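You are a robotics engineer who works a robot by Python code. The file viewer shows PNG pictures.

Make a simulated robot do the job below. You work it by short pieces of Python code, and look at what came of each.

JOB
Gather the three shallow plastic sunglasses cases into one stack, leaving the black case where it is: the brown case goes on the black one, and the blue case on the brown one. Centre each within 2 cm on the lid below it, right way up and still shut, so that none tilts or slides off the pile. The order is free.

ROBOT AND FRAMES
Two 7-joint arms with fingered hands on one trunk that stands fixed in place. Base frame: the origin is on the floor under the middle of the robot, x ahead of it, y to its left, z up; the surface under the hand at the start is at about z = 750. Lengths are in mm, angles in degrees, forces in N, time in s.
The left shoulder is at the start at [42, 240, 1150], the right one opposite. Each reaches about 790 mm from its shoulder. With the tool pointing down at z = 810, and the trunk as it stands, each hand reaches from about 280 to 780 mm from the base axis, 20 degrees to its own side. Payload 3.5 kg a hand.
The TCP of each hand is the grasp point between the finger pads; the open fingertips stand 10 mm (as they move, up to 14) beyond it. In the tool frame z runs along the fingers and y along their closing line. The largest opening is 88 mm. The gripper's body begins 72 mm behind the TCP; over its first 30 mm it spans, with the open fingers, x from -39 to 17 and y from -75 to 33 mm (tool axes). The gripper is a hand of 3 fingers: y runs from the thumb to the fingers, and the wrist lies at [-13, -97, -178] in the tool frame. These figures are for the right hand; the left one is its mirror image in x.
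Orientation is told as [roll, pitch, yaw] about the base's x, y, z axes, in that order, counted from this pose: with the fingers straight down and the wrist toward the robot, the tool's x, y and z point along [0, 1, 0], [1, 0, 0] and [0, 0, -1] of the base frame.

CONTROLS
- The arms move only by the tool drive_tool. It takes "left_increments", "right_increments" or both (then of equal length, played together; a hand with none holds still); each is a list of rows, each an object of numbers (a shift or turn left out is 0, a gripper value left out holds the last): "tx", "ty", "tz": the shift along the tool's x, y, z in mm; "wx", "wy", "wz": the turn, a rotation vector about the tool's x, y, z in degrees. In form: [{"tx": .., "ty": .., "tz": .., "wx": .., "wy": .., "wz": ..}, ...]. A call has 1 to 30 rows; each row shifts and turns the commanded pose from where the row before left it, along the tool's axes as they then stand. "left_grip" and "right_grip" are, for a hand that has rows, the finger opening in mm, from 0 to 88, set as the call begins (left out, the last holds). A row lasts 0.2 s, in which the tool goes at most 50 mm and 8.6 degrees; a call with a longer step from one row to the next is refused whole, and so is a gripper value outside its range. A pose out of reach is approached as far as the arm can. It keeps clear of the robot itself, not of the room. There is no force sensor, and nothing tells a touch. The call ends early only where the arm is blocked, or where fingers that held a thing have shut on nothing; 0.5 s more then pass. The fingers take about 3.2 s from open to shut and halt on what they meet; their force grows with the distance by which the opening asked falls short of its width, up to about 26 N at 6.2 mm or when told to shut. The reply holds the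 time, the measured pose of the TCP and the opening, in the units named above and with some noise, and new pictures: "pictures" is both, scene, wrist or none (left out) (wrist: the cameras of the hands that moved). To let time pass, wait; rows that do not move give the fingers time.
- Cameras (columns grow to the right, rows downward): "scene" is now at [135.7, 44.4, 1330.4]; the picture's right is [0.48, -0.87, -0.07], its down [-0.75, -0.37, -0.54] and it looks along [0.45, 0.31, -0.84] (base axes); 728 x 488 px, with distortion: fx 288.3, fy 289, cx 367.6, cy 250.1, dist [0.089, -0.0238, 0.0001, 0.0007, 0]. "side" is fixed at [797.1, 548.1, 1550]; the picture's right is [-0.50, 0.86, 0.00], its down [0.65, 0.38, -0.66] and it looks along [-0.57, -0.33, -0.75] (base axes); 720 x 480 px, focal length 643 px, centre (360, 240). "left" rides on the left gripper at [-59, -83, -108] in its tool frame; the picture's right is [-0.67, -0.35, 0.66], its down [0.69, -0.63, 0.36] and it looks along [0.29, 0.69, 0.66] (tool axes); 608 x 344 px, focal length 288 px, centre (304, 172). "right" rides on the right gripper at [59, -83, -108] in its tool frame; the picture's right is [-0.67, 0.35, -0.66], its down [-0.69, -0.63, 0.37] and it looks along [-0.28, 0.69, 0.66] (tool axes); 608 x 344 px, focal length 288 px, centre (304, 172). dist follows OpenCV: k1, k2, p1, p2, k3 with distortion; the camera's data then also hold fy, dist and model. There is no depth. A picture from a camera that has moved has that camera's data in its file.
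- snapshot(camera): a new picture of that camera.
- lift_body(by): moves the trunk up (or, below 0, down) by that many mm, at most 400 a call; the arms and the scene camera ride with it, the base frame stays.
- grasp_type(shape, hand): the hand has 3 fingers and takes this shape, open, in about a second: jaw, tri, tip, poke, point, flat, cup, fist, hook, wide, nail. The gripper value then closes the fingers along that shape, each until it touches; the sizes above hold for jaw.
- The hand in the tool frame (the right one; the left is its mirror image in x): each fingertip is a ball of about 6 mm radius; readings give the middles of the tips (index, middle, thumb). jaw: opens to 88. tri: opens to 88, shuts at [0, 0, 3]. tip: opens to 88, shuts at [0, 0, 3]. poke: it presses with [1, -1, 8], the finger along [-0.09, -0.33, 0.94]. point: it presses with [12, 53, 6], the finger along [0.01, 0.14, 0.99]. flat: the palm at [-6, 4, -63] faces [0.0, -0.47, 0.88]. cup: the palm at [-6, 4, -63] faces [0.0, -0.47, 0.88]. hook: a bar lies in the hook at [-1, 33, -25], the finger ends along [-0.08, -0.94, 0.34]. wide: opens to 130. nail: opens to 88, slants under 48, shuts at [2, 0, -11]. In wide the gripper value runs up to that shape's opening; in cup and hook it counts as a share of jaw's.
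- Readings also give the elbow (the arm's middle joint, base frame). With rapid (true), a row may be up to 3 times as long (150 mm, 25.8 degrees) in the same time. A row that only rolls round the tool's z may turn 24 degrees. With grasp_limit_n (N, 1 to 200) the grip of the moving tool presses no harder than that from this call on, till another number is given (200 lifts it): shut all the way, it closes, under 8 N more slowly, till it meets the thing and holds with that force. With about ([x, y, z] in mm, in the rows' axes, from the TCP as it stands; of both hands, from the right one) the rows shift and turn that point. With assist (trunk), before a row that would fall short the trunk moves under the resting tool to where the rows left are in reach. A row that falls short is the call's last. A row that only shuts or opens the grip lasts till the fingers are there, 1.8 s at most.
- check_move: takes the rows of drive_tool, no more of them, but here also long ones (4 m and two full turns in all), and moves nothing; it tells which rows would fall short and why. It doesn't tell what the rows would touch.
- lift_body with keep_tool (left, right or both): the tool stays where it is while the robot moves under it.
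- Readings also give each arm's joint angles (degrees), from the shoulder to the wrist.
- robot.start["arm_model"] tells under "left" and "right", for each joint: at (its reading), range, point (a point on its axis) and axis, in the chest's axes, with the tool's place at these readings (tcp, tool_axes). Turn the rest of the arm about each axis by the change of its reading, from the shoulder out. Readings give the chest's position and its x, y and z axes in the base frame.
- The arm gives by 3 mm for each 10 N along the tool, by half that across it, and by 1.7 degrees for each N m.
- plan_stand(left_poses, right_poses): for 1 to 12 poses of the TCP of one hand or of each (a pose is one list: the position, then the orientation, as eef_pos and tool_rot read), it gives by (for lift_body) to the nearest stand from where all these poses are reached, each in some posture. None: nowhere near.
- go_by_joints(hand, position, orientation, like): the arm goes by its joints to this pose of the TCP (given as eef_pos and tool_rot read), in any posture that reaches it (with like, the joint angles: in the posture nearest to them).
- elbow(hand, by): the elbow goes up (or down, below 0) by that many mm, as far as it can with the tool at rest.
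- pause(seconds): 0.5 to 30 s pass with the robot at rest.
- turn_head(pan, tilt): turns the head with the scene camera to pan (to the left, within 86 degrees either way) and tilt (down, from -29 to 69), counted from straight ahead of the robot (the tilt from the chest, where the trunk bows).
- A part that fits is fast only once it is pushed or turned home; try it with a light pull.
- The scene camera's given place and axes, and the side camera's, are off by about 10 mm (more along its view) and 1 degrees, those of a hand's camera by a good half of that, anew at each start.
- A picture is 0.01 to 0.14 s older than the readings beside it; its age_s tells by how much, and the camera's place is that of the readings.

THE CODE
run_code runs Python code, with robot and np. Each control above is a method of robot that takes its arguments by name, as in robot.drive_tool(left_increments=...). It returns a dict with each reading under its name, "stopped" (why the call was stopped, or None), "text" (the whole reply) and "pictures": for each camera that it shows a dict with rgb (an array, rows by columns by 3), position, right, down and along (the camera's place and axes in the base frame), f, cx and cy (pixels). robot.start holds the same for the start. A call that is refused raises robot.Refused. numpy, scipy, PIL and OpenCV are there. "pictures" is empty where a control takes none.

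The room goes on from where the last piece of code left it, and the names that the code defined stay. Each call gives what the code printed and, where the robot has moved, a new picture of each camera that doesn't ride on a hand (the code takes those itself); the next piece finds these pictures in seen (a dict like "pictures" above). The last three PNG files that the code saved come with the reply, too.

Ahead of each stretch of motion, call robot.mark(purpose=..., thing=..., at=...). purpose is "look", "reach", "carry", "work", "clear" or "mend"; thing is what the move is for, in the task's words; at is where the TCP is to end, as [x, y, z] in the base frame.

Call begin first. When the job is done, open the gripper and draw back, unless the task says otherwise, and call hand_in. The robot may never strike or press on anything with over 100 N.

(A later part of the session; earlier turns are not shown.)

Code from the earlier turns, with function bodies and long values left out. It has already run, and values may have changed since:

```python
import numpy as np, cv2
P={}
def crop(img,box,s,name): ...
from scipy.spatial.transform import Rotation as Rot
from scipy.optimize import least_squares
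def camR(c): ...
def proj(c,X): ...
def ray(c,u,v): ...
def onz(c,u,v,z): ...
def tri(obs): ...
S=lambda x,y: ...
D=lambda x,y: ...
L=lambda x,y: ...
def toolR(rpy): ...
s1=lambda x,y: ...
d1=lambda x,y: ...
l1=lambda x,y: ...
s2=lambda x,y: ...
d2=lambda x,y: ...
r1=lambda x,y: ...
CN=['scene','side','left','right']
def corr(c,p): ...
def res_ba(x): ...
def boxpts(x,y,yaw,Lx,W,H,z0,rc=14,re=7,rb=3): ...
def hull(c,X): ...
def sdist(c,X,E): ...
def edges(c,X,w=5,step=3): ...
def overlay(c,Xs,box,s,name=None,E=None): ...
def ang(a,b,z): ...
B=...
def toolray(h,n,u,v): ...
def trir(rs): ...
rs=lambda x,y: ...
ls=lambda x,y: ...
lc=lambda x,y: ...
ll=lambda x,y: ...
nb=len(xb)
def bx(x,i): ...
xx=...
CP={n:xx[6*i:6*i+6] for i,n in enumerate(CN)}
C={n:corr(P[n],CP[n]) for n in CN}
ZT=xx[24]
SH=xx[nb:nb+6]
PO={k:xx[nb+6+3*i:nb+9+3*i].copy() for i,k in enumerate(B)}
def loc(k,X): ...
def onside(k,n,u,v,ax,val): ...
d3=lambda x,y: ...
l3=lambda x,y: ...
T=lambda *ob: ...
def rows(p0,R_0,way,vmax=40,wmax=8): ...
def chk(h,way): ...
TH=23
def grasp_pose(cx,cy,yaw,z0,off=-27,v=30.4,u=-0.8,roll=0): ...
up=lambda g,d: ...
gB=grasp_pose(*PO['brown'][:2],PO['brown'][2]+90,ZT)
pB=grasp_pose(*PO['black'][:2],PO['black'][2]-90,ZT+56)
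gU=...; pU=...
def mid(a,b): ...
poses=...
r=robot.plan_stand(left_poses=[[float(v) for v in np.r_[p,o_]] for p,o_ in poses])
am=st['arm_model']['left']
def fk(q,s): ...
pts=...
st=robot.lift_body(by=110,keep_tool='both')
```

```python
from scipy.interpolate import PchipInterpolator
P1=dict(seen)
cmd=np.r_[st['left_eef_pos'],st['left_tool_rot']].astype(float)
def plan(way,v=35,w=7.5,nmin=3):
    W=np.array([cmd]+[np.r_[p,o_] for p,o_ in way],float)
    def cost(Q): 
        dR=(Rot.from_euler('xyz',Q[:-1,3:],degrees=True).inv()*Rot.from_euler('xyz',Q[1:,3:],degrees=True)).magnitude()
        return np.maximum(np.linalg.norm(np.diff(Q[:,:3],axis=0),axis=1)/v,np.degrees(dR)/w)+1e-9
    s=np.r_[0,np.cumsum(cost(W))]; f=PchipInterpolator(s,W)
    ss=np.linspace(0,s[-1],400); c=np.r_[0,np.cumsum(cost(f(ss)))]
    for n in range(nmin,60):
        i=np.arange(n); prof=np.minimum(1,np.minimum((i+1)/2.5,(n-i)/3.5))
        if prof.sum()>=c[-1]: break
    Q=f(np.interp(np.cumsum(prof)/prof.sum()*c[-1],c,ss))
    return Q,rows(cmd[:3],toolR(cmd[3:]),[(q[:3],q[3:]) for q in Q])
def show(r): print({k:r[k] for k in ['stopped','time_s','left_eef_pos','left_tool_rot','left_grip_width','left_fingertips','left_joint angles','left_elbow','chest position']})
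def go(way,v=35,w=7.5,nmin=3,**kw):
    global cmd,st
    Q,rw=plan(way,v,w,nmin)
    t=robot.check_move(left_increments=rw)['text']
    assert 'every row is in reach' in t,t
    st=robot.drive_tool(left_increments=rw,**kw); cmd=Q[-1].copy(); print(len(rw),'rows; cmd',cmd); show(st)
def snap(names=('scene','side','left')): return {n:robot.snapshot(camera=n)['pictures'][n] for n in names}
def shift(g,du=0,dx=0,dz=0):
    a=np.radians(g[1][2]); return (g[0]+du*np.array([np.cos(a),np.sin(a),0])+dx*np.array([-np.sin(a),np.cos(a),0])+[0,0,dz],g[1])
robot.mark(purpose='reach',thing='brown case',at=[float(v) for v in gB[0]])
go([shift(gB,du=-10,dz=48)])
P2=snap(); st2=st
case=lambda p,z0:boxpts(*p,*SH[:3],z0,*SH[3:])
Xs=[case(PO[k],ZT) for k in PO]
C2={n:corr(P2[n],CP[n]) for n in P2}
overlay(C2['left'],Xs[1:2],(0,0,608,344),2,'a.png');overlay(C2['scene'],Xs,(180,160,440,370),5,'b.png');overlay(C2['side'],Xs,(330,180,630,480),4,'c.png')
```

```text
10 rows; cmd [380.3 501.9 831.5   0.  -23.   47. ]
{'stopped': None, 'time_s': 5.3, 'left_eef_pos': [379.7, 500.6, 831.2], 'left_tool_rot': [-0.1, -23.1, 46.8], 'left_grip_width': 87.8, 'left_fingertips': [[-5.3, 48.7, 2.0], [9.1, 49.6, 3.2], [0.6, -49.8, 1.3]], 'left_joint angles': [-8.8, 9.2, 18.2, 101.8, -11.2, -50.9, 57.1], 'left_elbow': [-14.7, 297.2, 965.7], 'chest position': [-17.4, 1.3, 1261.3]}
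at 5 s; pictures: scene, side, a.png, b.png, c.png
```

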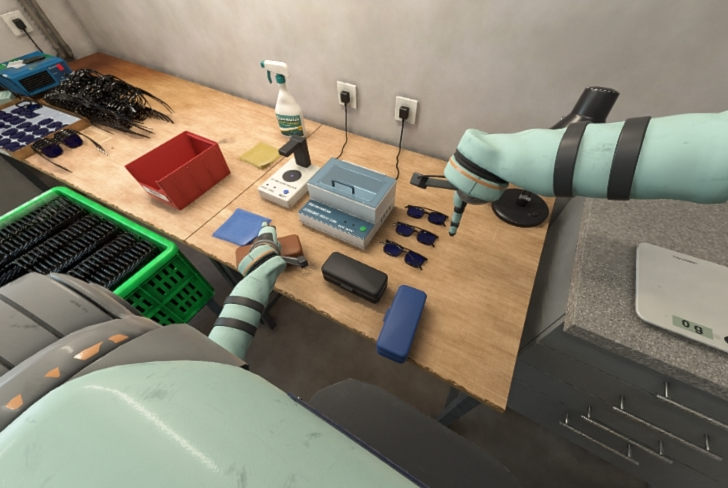

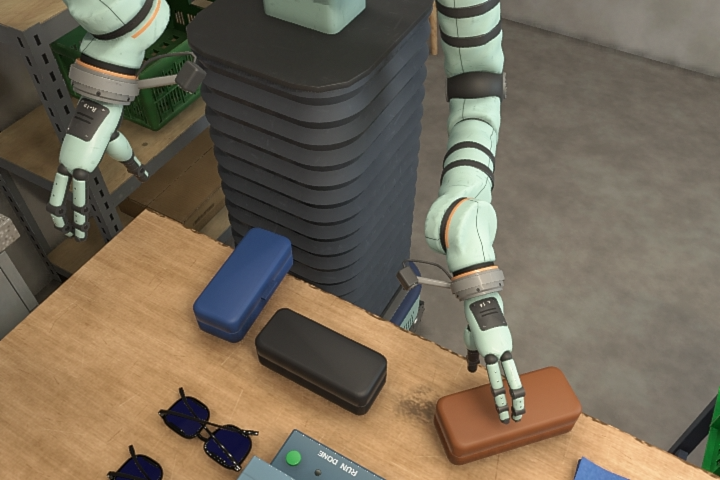

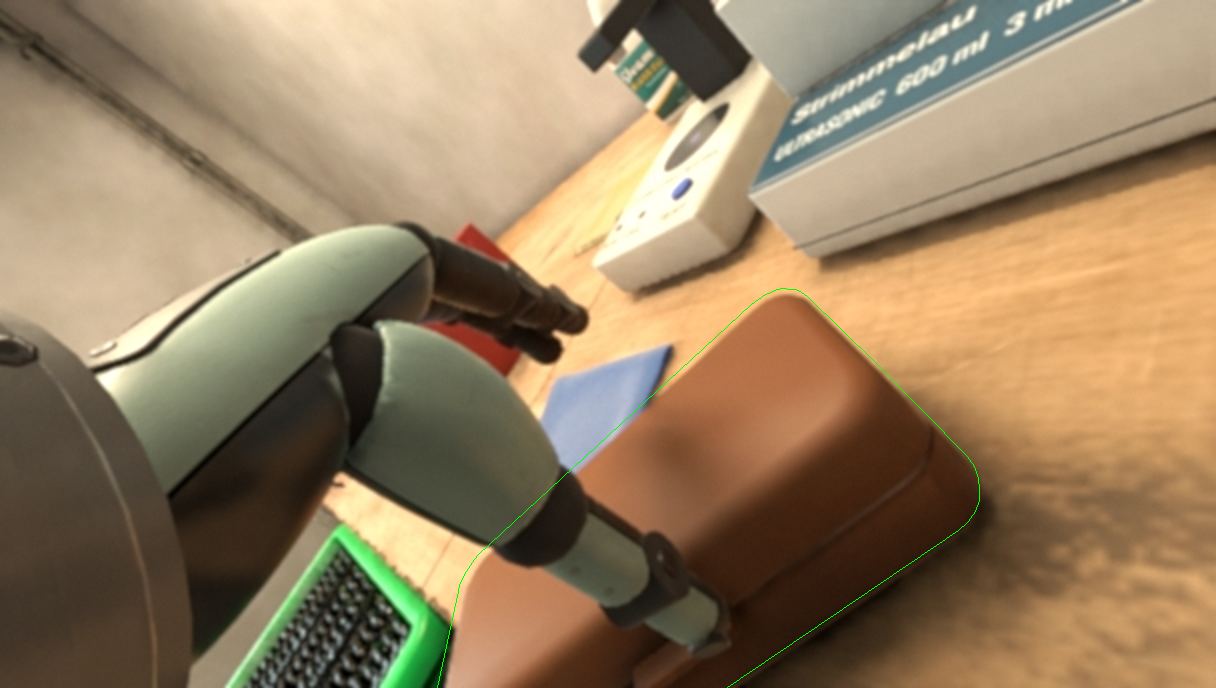

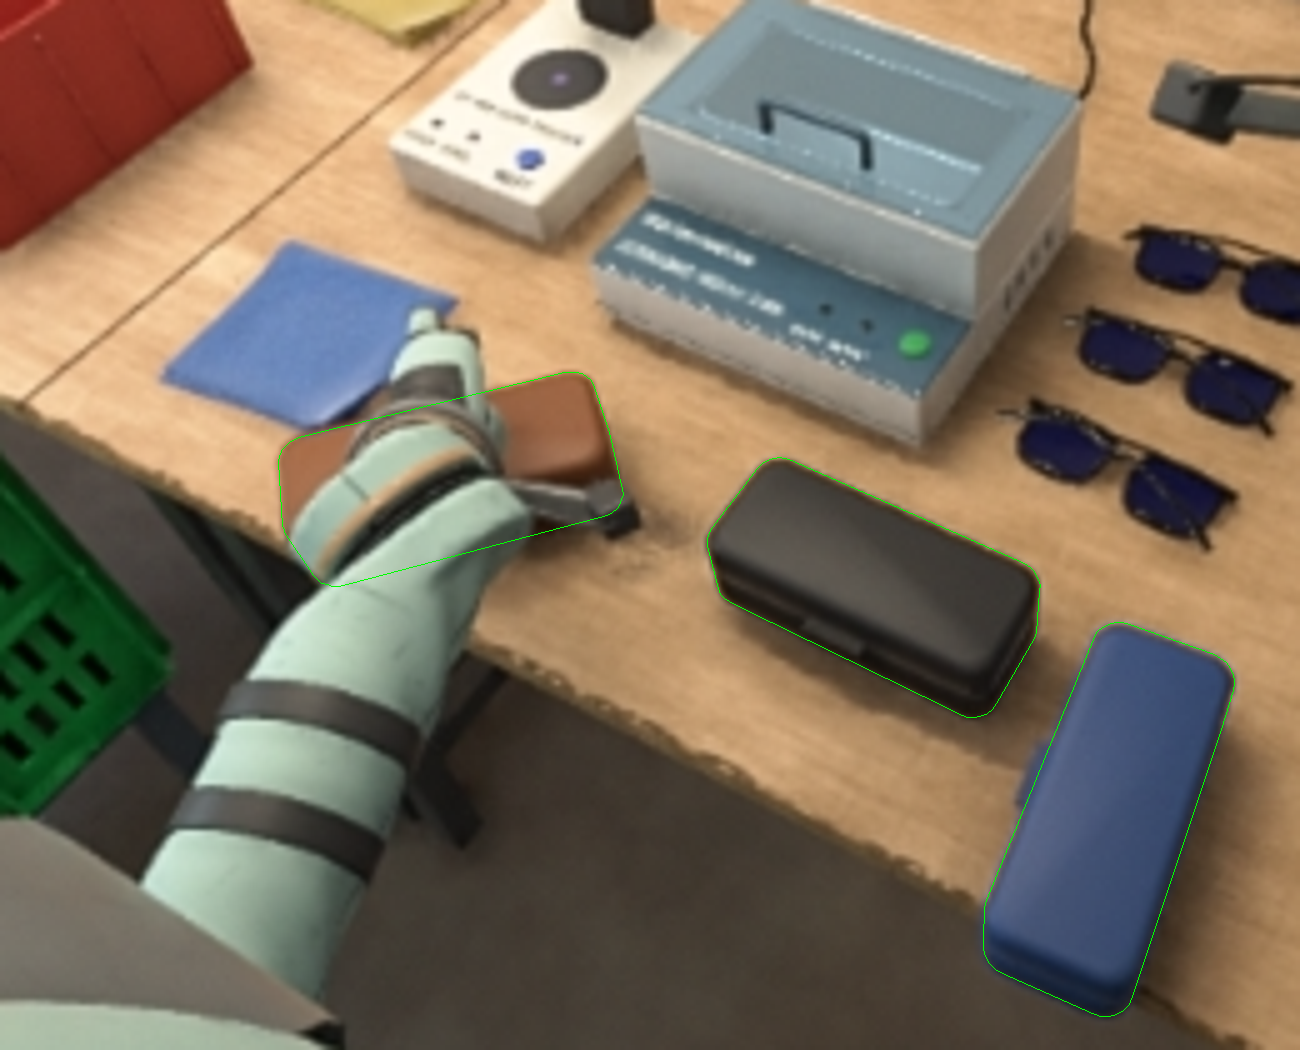

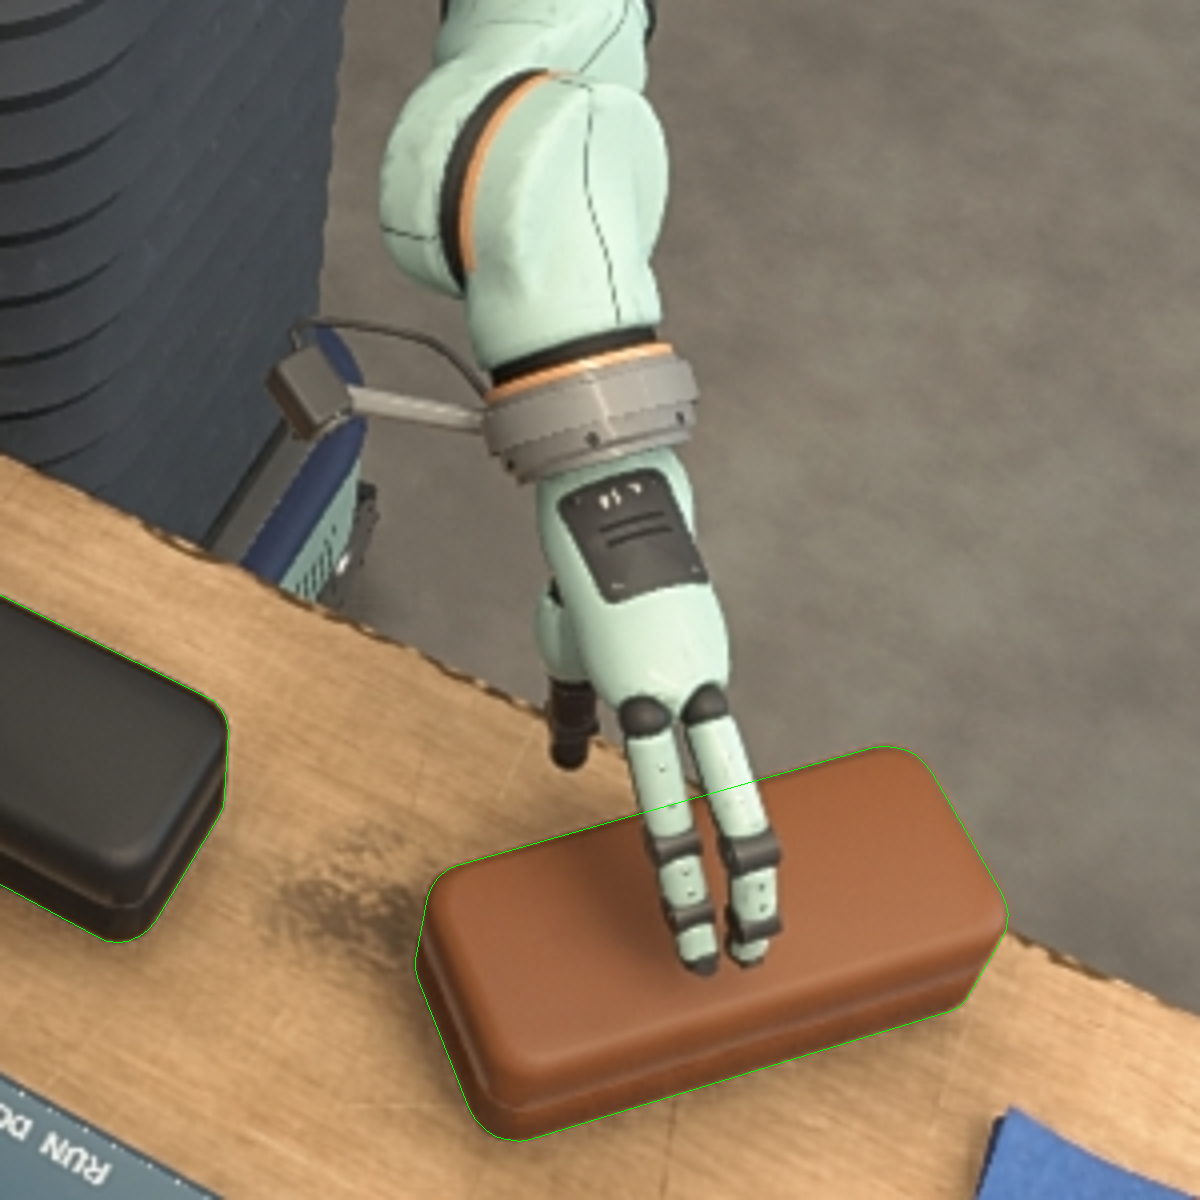

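```python
def tipsof(s): return np.array(s['left_fingertips'])@toolR(s['left_tool_rot']).T+s['left_eef_pos']
PP={**P,'scene2':P2['scene'],'left2':P2['left']}
idx={'scene':0,'side':1,'left':2,'right':3,'scene2':0,'left2':2}
l2=lambda x,y:('left2',x/2,y/2); c2=lambda x,y:('scene2',180+x/5,160+y/5)
LM2=[[l2(750,193),s1(478,42),c2(594,262)],[l2(672,346),s1(333,97),c2(458,299)],[l2(682,188),('scene',150+972/8,110+281/8),c2(530,159)],
[l2(593,263),('scene',150+715/8,110+265/8),c2(390,145)],[l2(812,258),l1(597,376),s1(502,108)],[s2(92,507),d2(1018,487),l1(753,105),c2(914,343)]]
Y0=np.array([tri([(corr(PP[n],xx[6*idx[n]:6*idx[n]+6]),u,v) for n,u,v in o])[0] for o in LM2])
t2=tipsof(st2)
KN2=[('side',330+701/4,180+955/4,t2[0]),('side',330+745/4,180+946/4,t2[1]),('side',330+569/4,180+750/4,t2[2])]
x2=np.r_[xx,Y0.ravel()]; n2=len(xx)
def handmask(E):
    poly=np.array([(0,300),(400,210),(600,300),(575,450),(620,500),(700,540),(750,620),(720,675),(600,640),(480,560),(350,490),(200,688),(0,688)],np.float32)/2
    return np.array([e for e in E if cv2.pointPolygonTest(poly,(float(e[0]),float(e[1])),True)<-3]).reshape(-1,2)
views={'black':['scene','side','left','scene2'],'brown':['scene','side','left','left2'],'blue':['scene','side','right','scene2']}
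cams=lambda x:{n:corr(PP[n],x[6*i:6*i+6]) for n,i in idx.items()}
for it in range(2):
    Cc=cams(x2)
    EE={(i,n):edges(Cc[n],bx(x2,i),5 if n=='left2' else 3,4) for i,k in enumerate(B) for n in views[k]}
    for k in EE:
        if k[1].startswith('left'): EE[k]=handmask(EE[k])
    E=EE[(1,'left2')]; EE[(1,'left2')]=E[~((E[:,0]>350)&(E[:,1]>235))]
    def rj(x):
        Cc=cams(x); bs=[bx(x,i) for i in range(3)]; r=[]
        for ob,Y in zip(LM2,x[n2:].reshape(-1,3)):
            for n,u,v in ob: r+=list((proj(Cc[n],Y)[0]-[u,v])/.8)
        for n,u,v,Y in KN2: r+=list((proj(Cc[n],Y)[0]-[u,v])/.6)
        return np.concatenate([r,res_ba(x[:nb])]+[sdist(Cc[n],bs[i],E)/1.3 for (i,n),E in EE.items()])
    o=least_squares(rj,x2,loss='cauchy',max_nfev=15); x2=o.x
    print(x2[:24].reshape(4,6),x2[24],x2[nb:nb+6],x2[nb+6:n2].reshape(3,3)); print(o.fun[:44])
Cc=cams(x2)
c=dict(Cc['left2']); c['rgb']=(255*(c['rgb']/255.)**.55).astype(np.uint8)
overlay(c,[bx(x2,1)],(200,120,520,344),4,'a.png',np.vstack([EE[(1,'left2')],proj(c,t2)]))
```

```text
[[ -1.1   9.4  -8.3   0.6  -0.3   0.2]
 [  9.6  -6.    6.1   0.1  -0.1  -0. ]
 [ -1.1  -0.5 -11.    0.6  -0.5   0.6]
 [  3.7   8.4   0.5  -0.1  -0.8   0.1]] 752.1904485839177 [174.7  73.1  53.2  14.1   1.9   6. ] [[420.3 280.   90.4]
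 [368.9 528.3 -43.1]
 [365.4 112.7   5.5]]
[ 0.2 -0.1 -0.2 -0.3 -0.9  0.2  0.   0.1  0.3 -0.3 -0.4  0.  -0.1  0.1
  0.3  0.  -0.  -0.1 -0.1  0.2  0.3 -0.1  0.  -0.3  1.5 -0.1  4.5  0.4
  0.8 -0.8 -0.2  0.3  0.1  0.1 -0.  -0.3 -0.   0.  -3.6  3.8 -2.4  4.1
  0.1  3.7]
[[ -1.9   9.4  -8.6   0.7  -0.4   0.1]
 [  9.   -5.4   5.9   0.1  -0.1  -0.1]
 [ -0.6  -0.2 -10.7   0.6  -0.5   0.5]
 [  3.3   8.9   0.2  -0.   -0.9   0. ]] 751.4651025282528 [174.8  73.   53.7  13.9   2.6   5.4] [[420.3 279.9  90.2]
 [369.1 528.5 -43.2]
 [365.1 112.5   5.4]]
[ 0.2 -0.1 -0.3 -0.2 -1.1  0.3 -0.  -0.   0.3 -0.1 -0.3  0.2 -0.  -0.
  0.1  0.1 -0.1 -0.1 -0.1  0.1  0.3  0.   0.  -0.2 -0.  -0.1  5.8  0.2
  0.  -0.2 -0.2  0.3  0.1  0.1  0.  -0.3 -0.1 -0.1 -3.4  2.7 -2.2  3.
  0.2  2.8]
at 5 s; pictures: a.png
```

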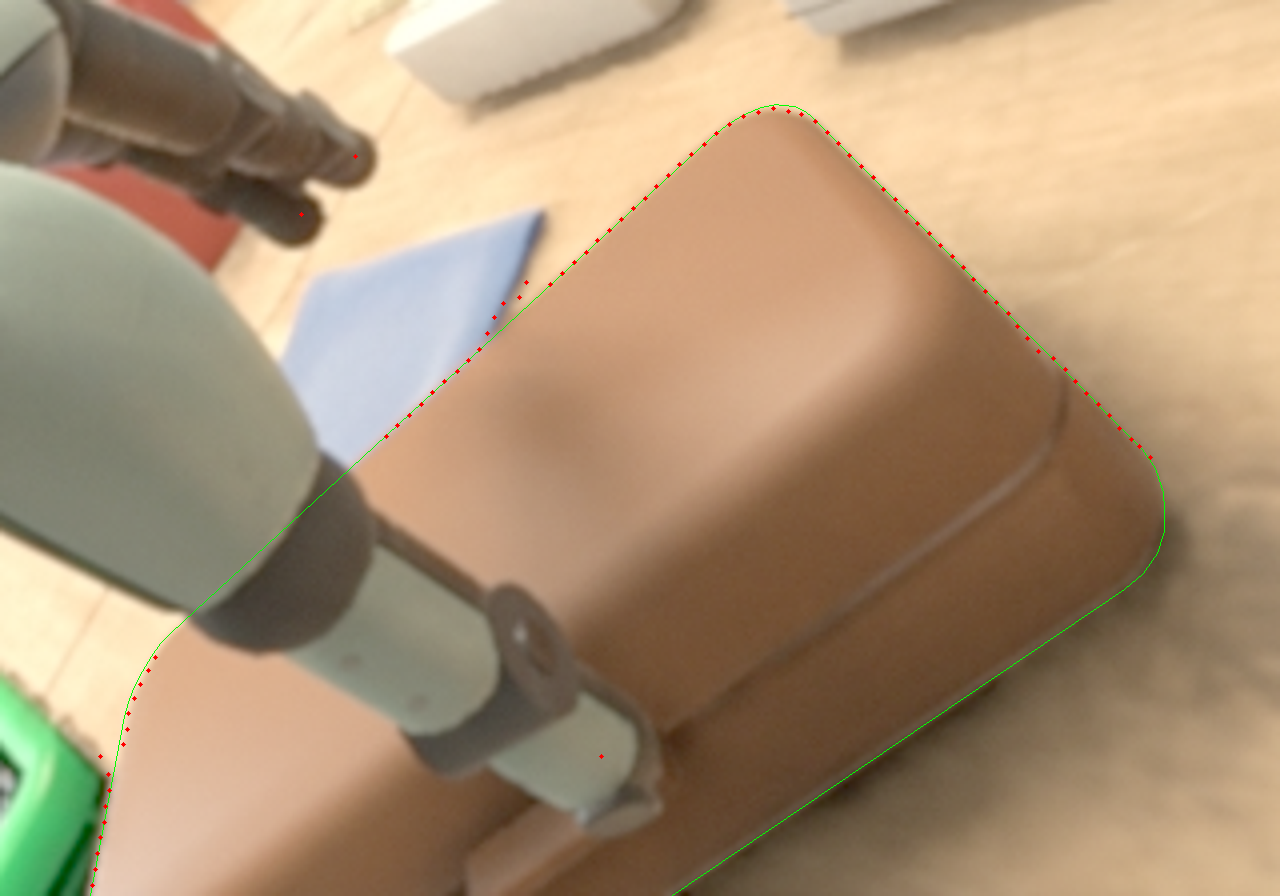

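```python
CP={n:x2[6*i:6*i+6] for i,n in enumerate(CN)}
SH=np.array([174.8,73.1,54.5,14,4.5,5.5]); ZT=751
PO={k:x2[nb+6+3*i:nb+9+3*i]+[.6,.3,0] for i,k in enumerate(B)}
gB=grasp_pose(*PO['brown'][:2],PO['brown'][2]+90,ZT,v=32.5,u=0.8,off=-27)
robot.mark(purpose='reach',thing='brown case',at=[float(v) for v in gB[0]])
go([shift(gB,du=-0.5,dz=20),gB],v=14)
P3=snap(); C3={n:corr(P3[n],CP[n]) for n in P3}
def gam(c): c=dict(c); c['rgb']=(255*(c['rgb']/255.)**.6).astype(np.uint8); return c
print([loc('brown',t) for t in tipsof(st)])
overlay(gam(C3['left']),[case(PO['brown'],ZT)],(130,60,530,344),3,'a.png');overlay(C3['side'],[case(PO['brown'],ZT)],(410,300,600,480),6,'b.png')
```

```text
6 rows; cmd [390.  510.9 783.5   0.  -23.   46.8]
{'stopped': None, 'time_s': 6.9, 'left_eef_pos': [390.0, 511.4, 784.5], 'left_tool_rot': [-0.2, -23.2, 46.8], 'left_grip_width': 87.9, 'left_fingertips': [[-5.2, 49.6, 1.7], [9.1, 49.6, 3.2], [0.6, -49.8, 1.3]], 'left_joint angles': [-6.1, 11.6, 16.1, 88.9, -20.5, -42.2, 65.3], 'left_elbow': [2.9, 309.3, 965.5], 'chest position': [-16.6, 0.7, 1262.6]}
[array([31.9, 47.4, 51.5]), array([17.6, 48. , 50.1]), array([ 26.1, -44.1,  12.7])]
at 7 s; pictures: scene, side, a.png, b.png
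```

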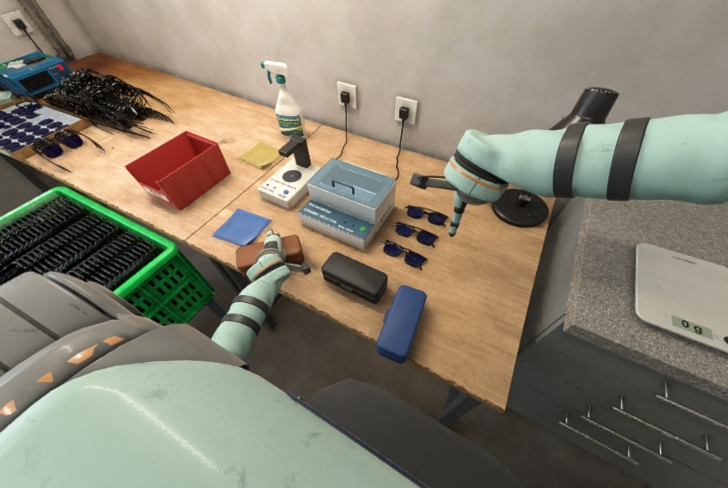

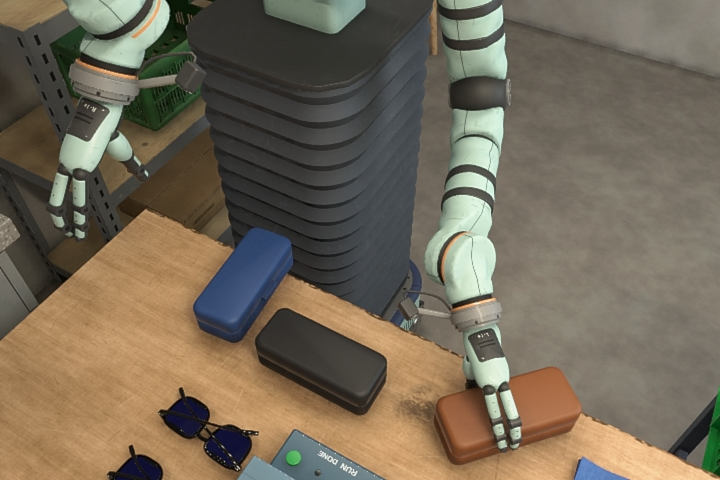

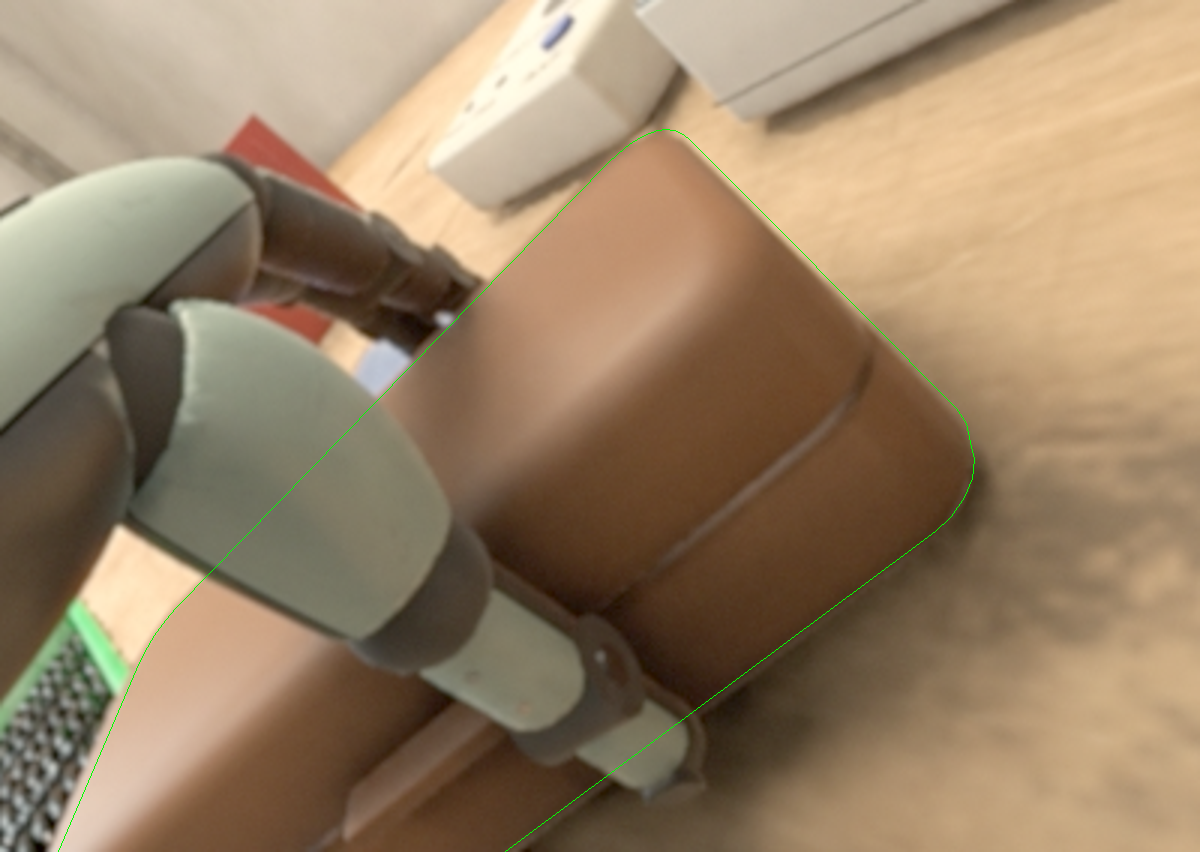

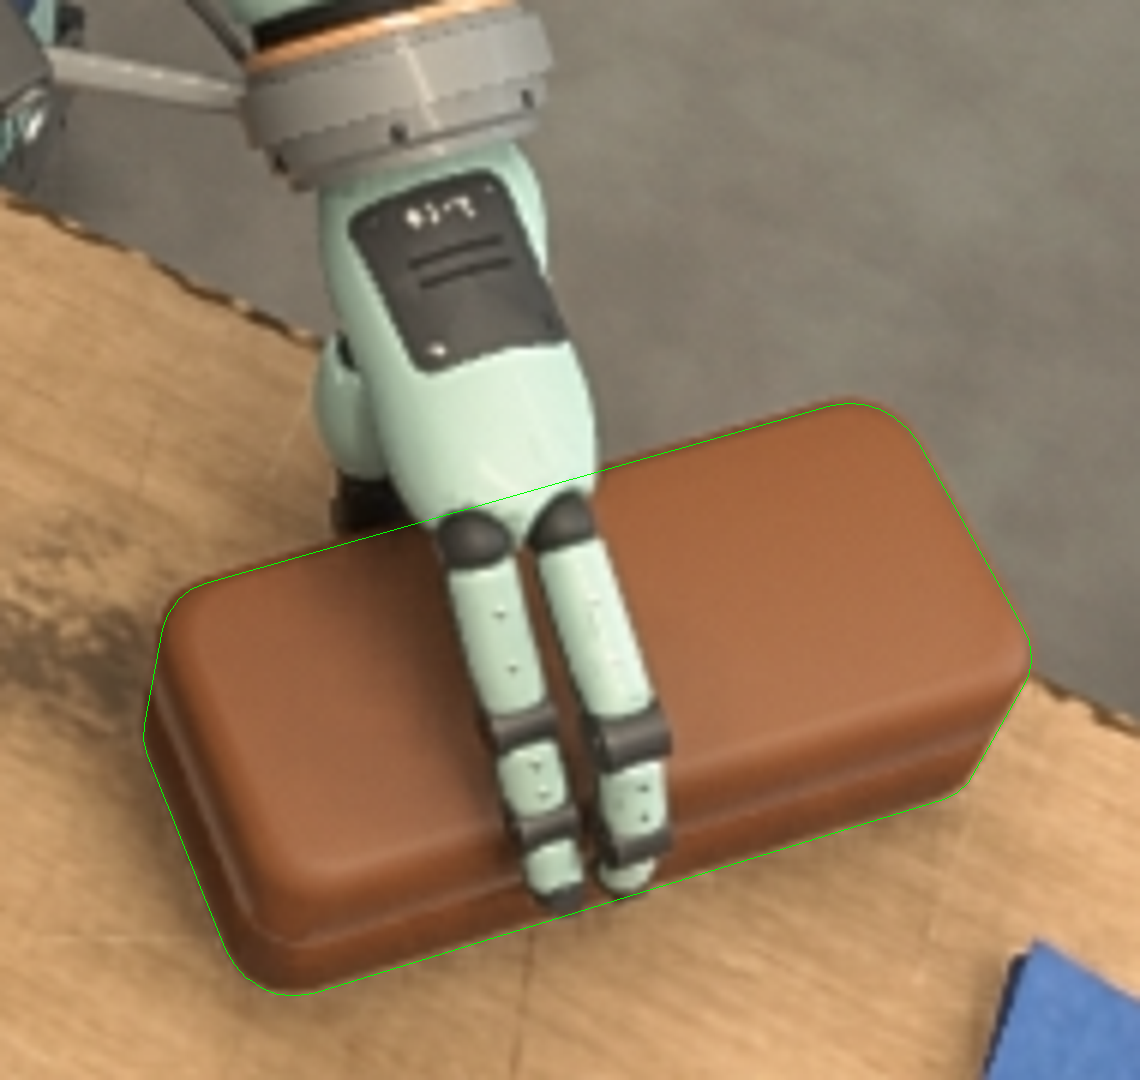

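```python
st=robot.drive_tool(left_increments=[{}],left_grip=0,grasp_limit_n=18); show(st)
P4=snap(); C4={n:corr(P4[n],CP[n]) for n in P4}; st4=st
print([loc('brown',t) for t in tipsof(st)])
overlay(gam(C4['left']),[case(PO['brown'],ZT)],(130,60,530,344),3,'a.png');overlay(C4['side'],[case(PO['brown'],ZT)],(410,300,600,480),6,'b.png')
```

```text
{'stopped': None, 'time_s': 8.1, 'left_eef_pos': [389.2, 511.0, 784.8], 'left_tool_rot': [-0.2, -23.0, 46.9], 'left_grip_width': 78.8, 'left_fingertips': [[-5.0, 48.4, 3.4], [9.5, 42.8, 4.2], [-0.2, -44.8, 2.7]], 'left_joint angles': [-6.2, 11.8, 16.1, 89.1, -19.8, -42.5, 64.9], 'left_elbow': [6.1, 309.5, 967.3], 'chest position': [-16.9, 0.3, 1262.6]}
[array([31.3, 46.2, 49.6]), array([16.8, 41.4, 46.6]), array([ 26.7, -39.8,  13.8])]
at 8 s; pictures: scene, side, a.png, b.png
```

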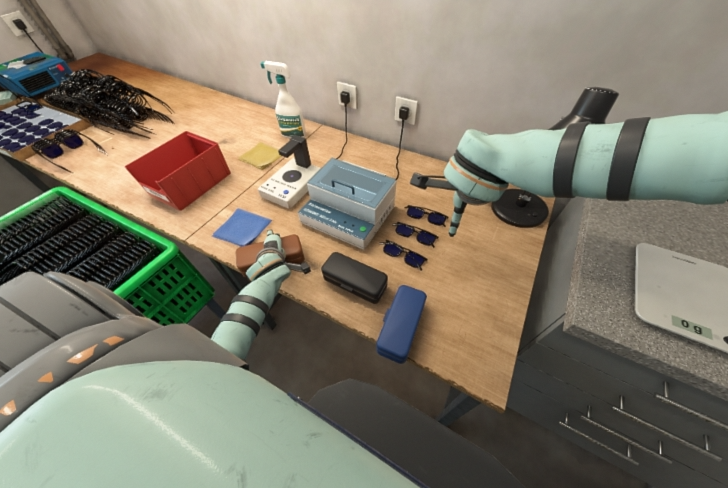

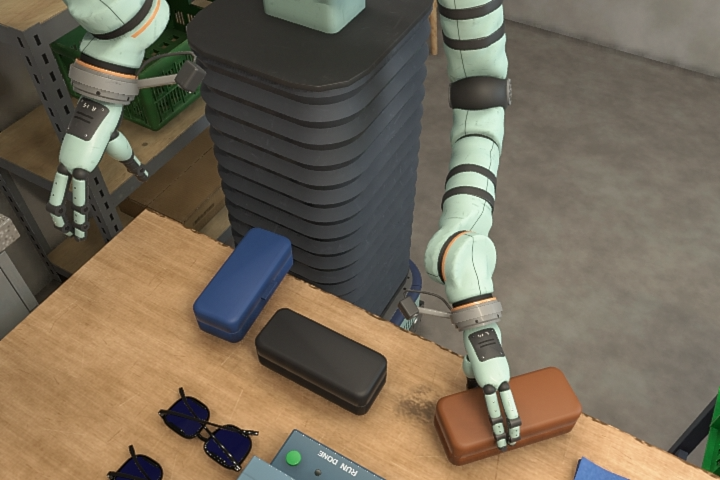

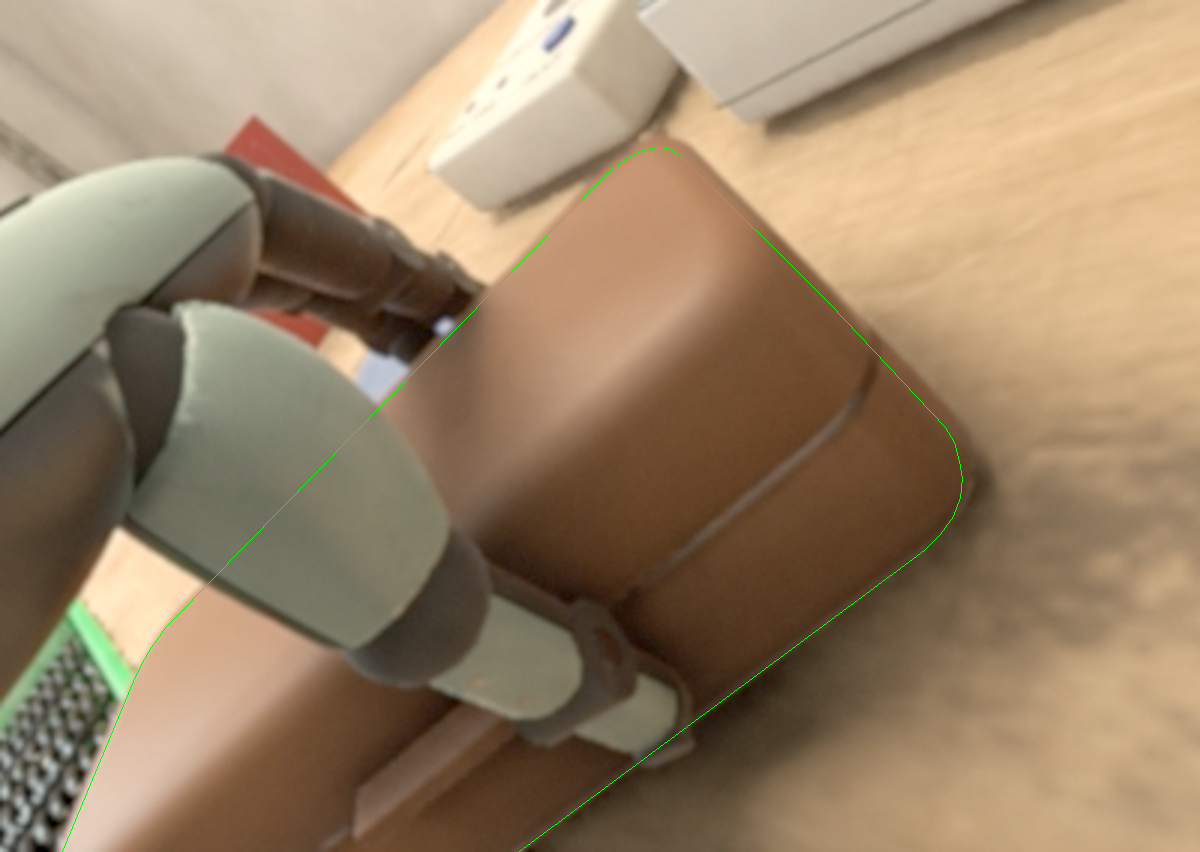

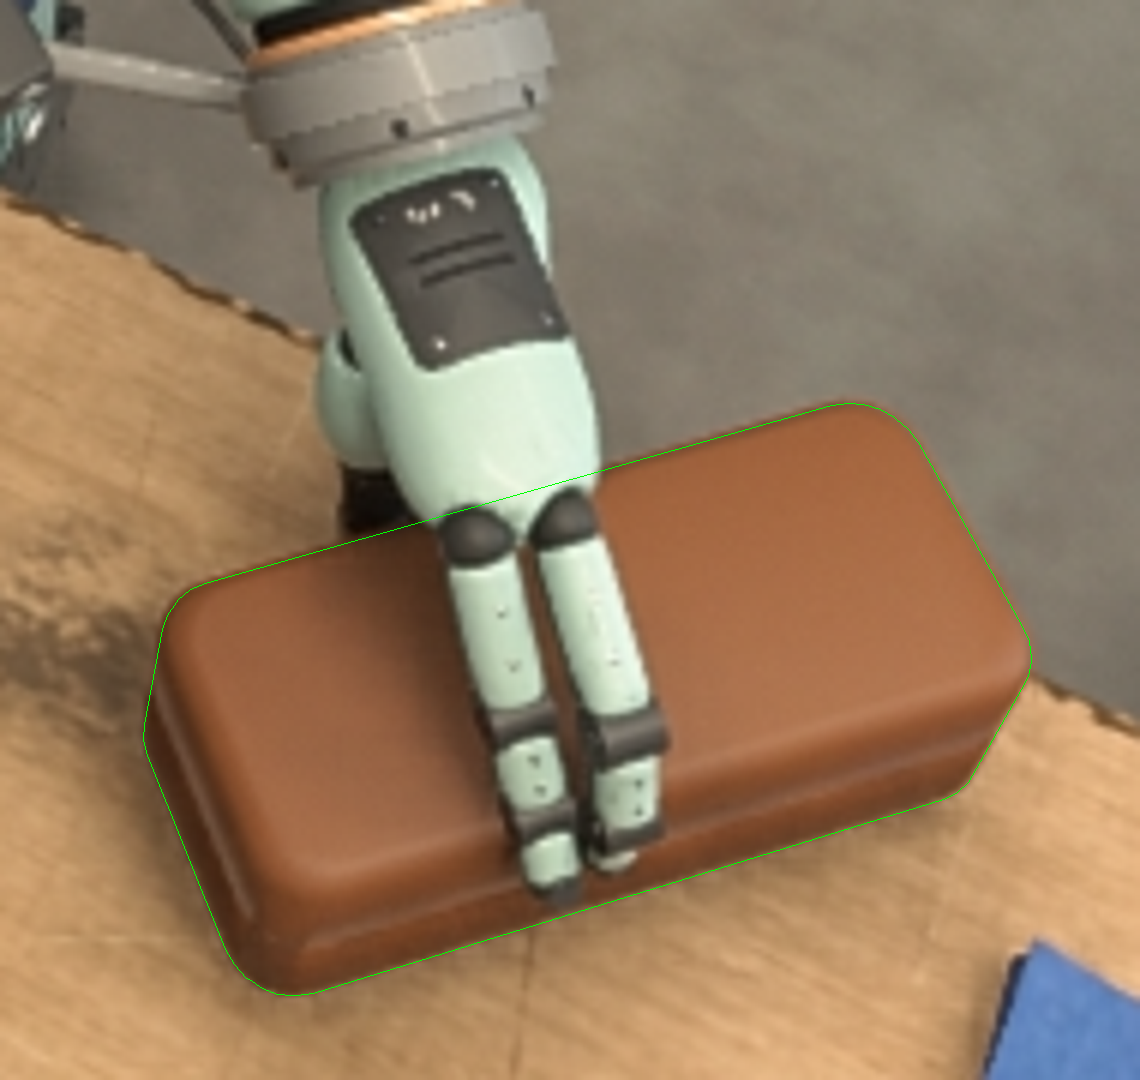

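```python
pB=grasp_pose(*PO['black'][:2],PO['black'][2]-90,ZT+SH[2],v=32.5,u=0.8,off=-27)
robot.mark(purpose='carry',thing='brown case',at=[float(v) for v in pB[0]])
go([up(gB,30)],v=14)
P5=snap(); C5={n:corr(P5[n],CP[n]) for n in P5}
Xh=(case(PO['brown'],ZT)-st4['left_eef_pos'])@toolR(st4['left_tool_rot'])
held=lambda s:Xh@toolR(s['left_tool_rot']).T+s['left_eef_pos']
overlay(gam(C5['left']),[held(st)],(130,60,530,344),3,'a.png');overlay(C5['side'],[held(st)],(410,280,600,480),6,'b.png')
```

```text
5 rows; cmd [390.  510.9 813.5   0.  -23.   46.8]
{'stopped': None, 'time_s': 9.4, 'left_eef_pos': [389.5, 511.6, 813.5], 'left_tool_rot': [-0.3, -23.1, 47.0], 'left_grip_width': 76.0, 'left_fingertips': [[-4.8, 44.6, 4.7], [9.7, 40.8, 3.6], [-1.4, -42.2, 3.5]], 'left_joint angles': [-7.2, 12.4, 16.3, 95.5, -13.8, -48.1, 61.9], 'left_elbow': [-2.4, 314.1, 967.5], 'chest position': [-16.3, 1.0, 1262.6]}
at 9 s; pictures: scene, side, a.png, b.png
```

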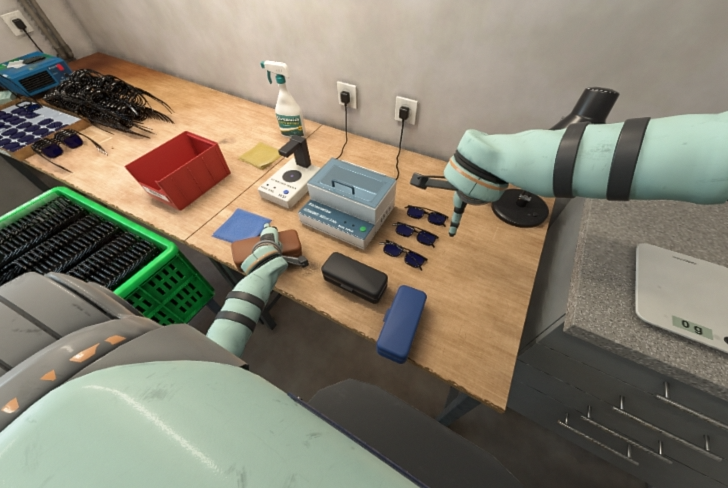

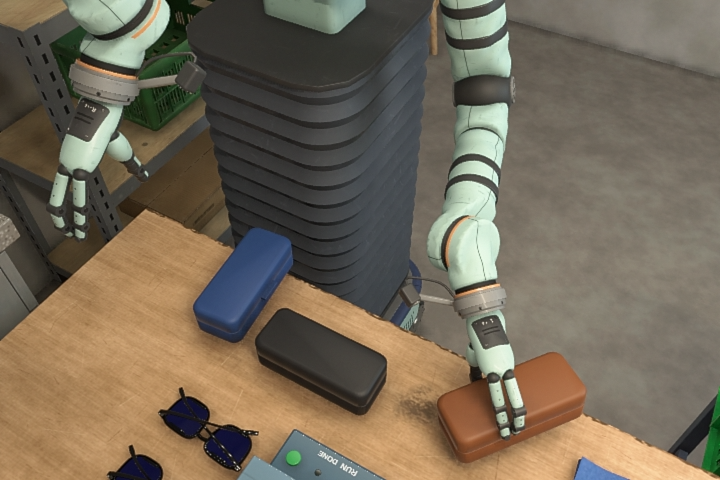

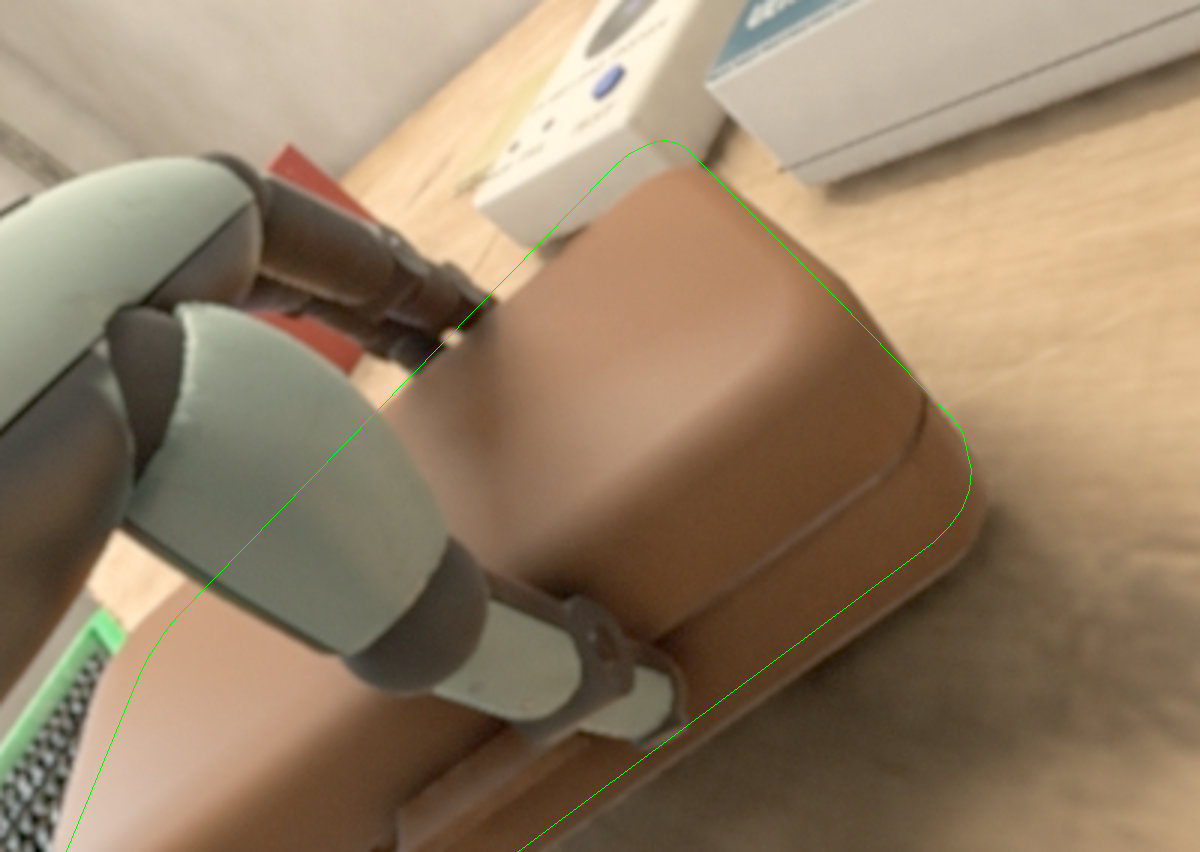

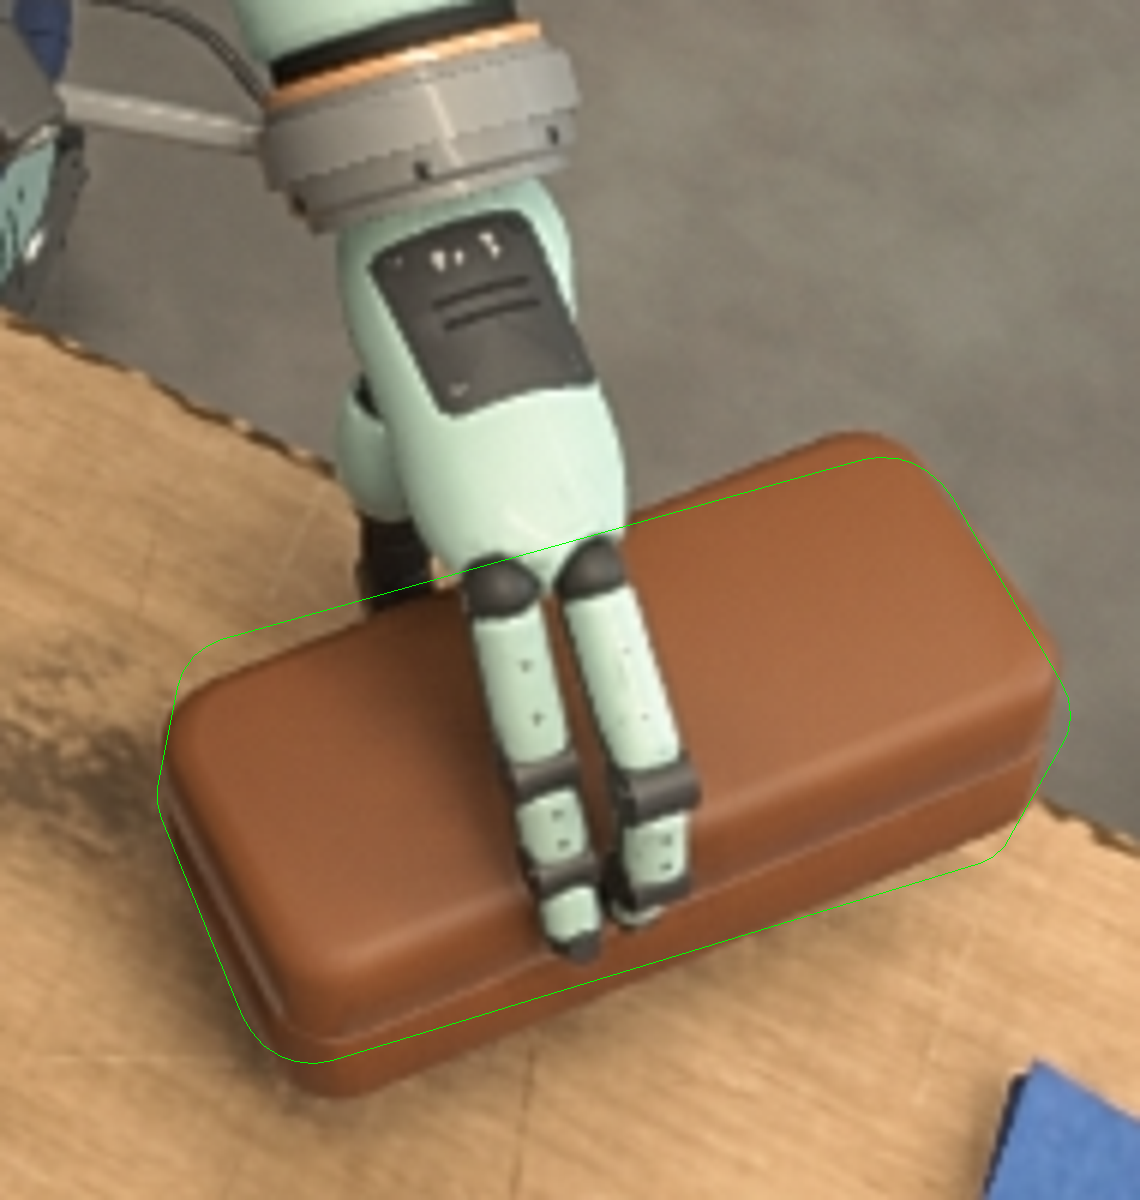

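```python
M0=boxpts(0,0,0,*SH[:3],-SH[2]/2,*SH[3:])
def RM(p): return Rot.from_euler('xyz',p[3:6],degrees=True).as_matrix()
body=lambda p:M0@RM(p).T+p[:3]
def avgsnap(names=('scene','side','left'),n=4):
    out={}
    for nm in names:
        ps=[robot.snapshot(camera=nm)['pictures'][nm] for _ in range(n)]
        c=dict(ps[-1]); c['rgb']=np.mean([p['rgb'] for p in ps],0).astype(np.uint8); out[nm]=c
    return out
# hand camera mount from the readings
def mount(c,s):
    R=toolR(s['left_tool_rot']); return R.T@(c['position']-s['left_eef_pos']),camR(c)@R
for c,s in [(P['left'],robot.start),(P2['left'],st2),(P4['left'],st4),(P5['left'],st)]:
    m=mount(c,s); print(m[0],np.round(m[1].ravel()*1000))
def fit6(Cs,p0,man=None,ws=(4,3),prior=None):
    p=np.array(p0,float)
    if man:
        p=least_squares(lambda p:np.concatenate([sdist(Cs[n],body(p),np.array(E)) for n,E in man.items()]+[(p-p0)/30]),p,loss='soft_l1').x; print('manual',p)
    for w in ws:
        E={n:edges(Cs[n],body(p),w*(1.5 if n=='left' else 1)) for n in Cs}
        if 'left' in E: E['left']=handmask(E['left'])
        o=least_squares(lambda p:np.concatenate([sdist(Cs[n],body(p),E[n])/(2 if n=='left' else 1) for n in E]),p,loss='cauchy',f_scale=.6); p=o.x
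    print('fit',p,np.median(abs(o.fun))); return p,E
man={'side':[(410+x/6,280+y/6) for x,y in [(200,685),(340,627),(700,485),(850,430),(930,478),(1050,640),(1040,770),(980,838),(700,957),(450,1060),(335,1099),(280,1060),(185,860),(163,750)]],
'left':[(130+x/3,60+y/3) for x,y in [(520,287),(600,222),(685,167),(780,228),(840,275),(900,360),(975,470),(975,540),(850,632),(720,727),(140,630),(75,770)]]}
pb,E=fit6(C5,np.r_[PO['brown'][:2],ZT+27+25,10,0,PO['brown'][2]+6],man)
print('tips in case',(tipsof(st)-pb[:3])@RM(pb)+[0,0,SH[2]/2],'lowest',body(pb)[:,2].min())
overlay(gam(C5['left']),[body(pb)],(130,60,530,344),3,'a.png',E['left']);overlay(C5['side'],[body(pb)],(410,280,600,480),6,'b.png',E['side'])
```

```text
[ -60.5  -83.4 -107. ] [-669. -348.  656.  686. -630.  365.  286.  694.  660.]
[ -57.7  -82.4 -107.4] [-671. -347.  655.  684. -631.  367.  286.  694.  661.]
[ -61.3  -83.9 -109.6] [-670. -349.  655.  686. -628.  367.  283.  695.  661.]
[ -59.8  -83.9 -109.9] [-669. -350.  656.  687. -629.  365.  284.  694.  661.]
manual [369.4 529.4 803.9   6.9   5.7 -39.5]
fit [369.6 529.2 803.9   8.6   6.1 -39.8] 0.3038367745950836
tips in case [[ 31.2  45.2  47. ]
 [ 16.6  41.8  45.4]
 [ 26.9 -38.9  25.8]] lowest 764.3325208728913
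at 9 s; pictures: a.png, b.png
```

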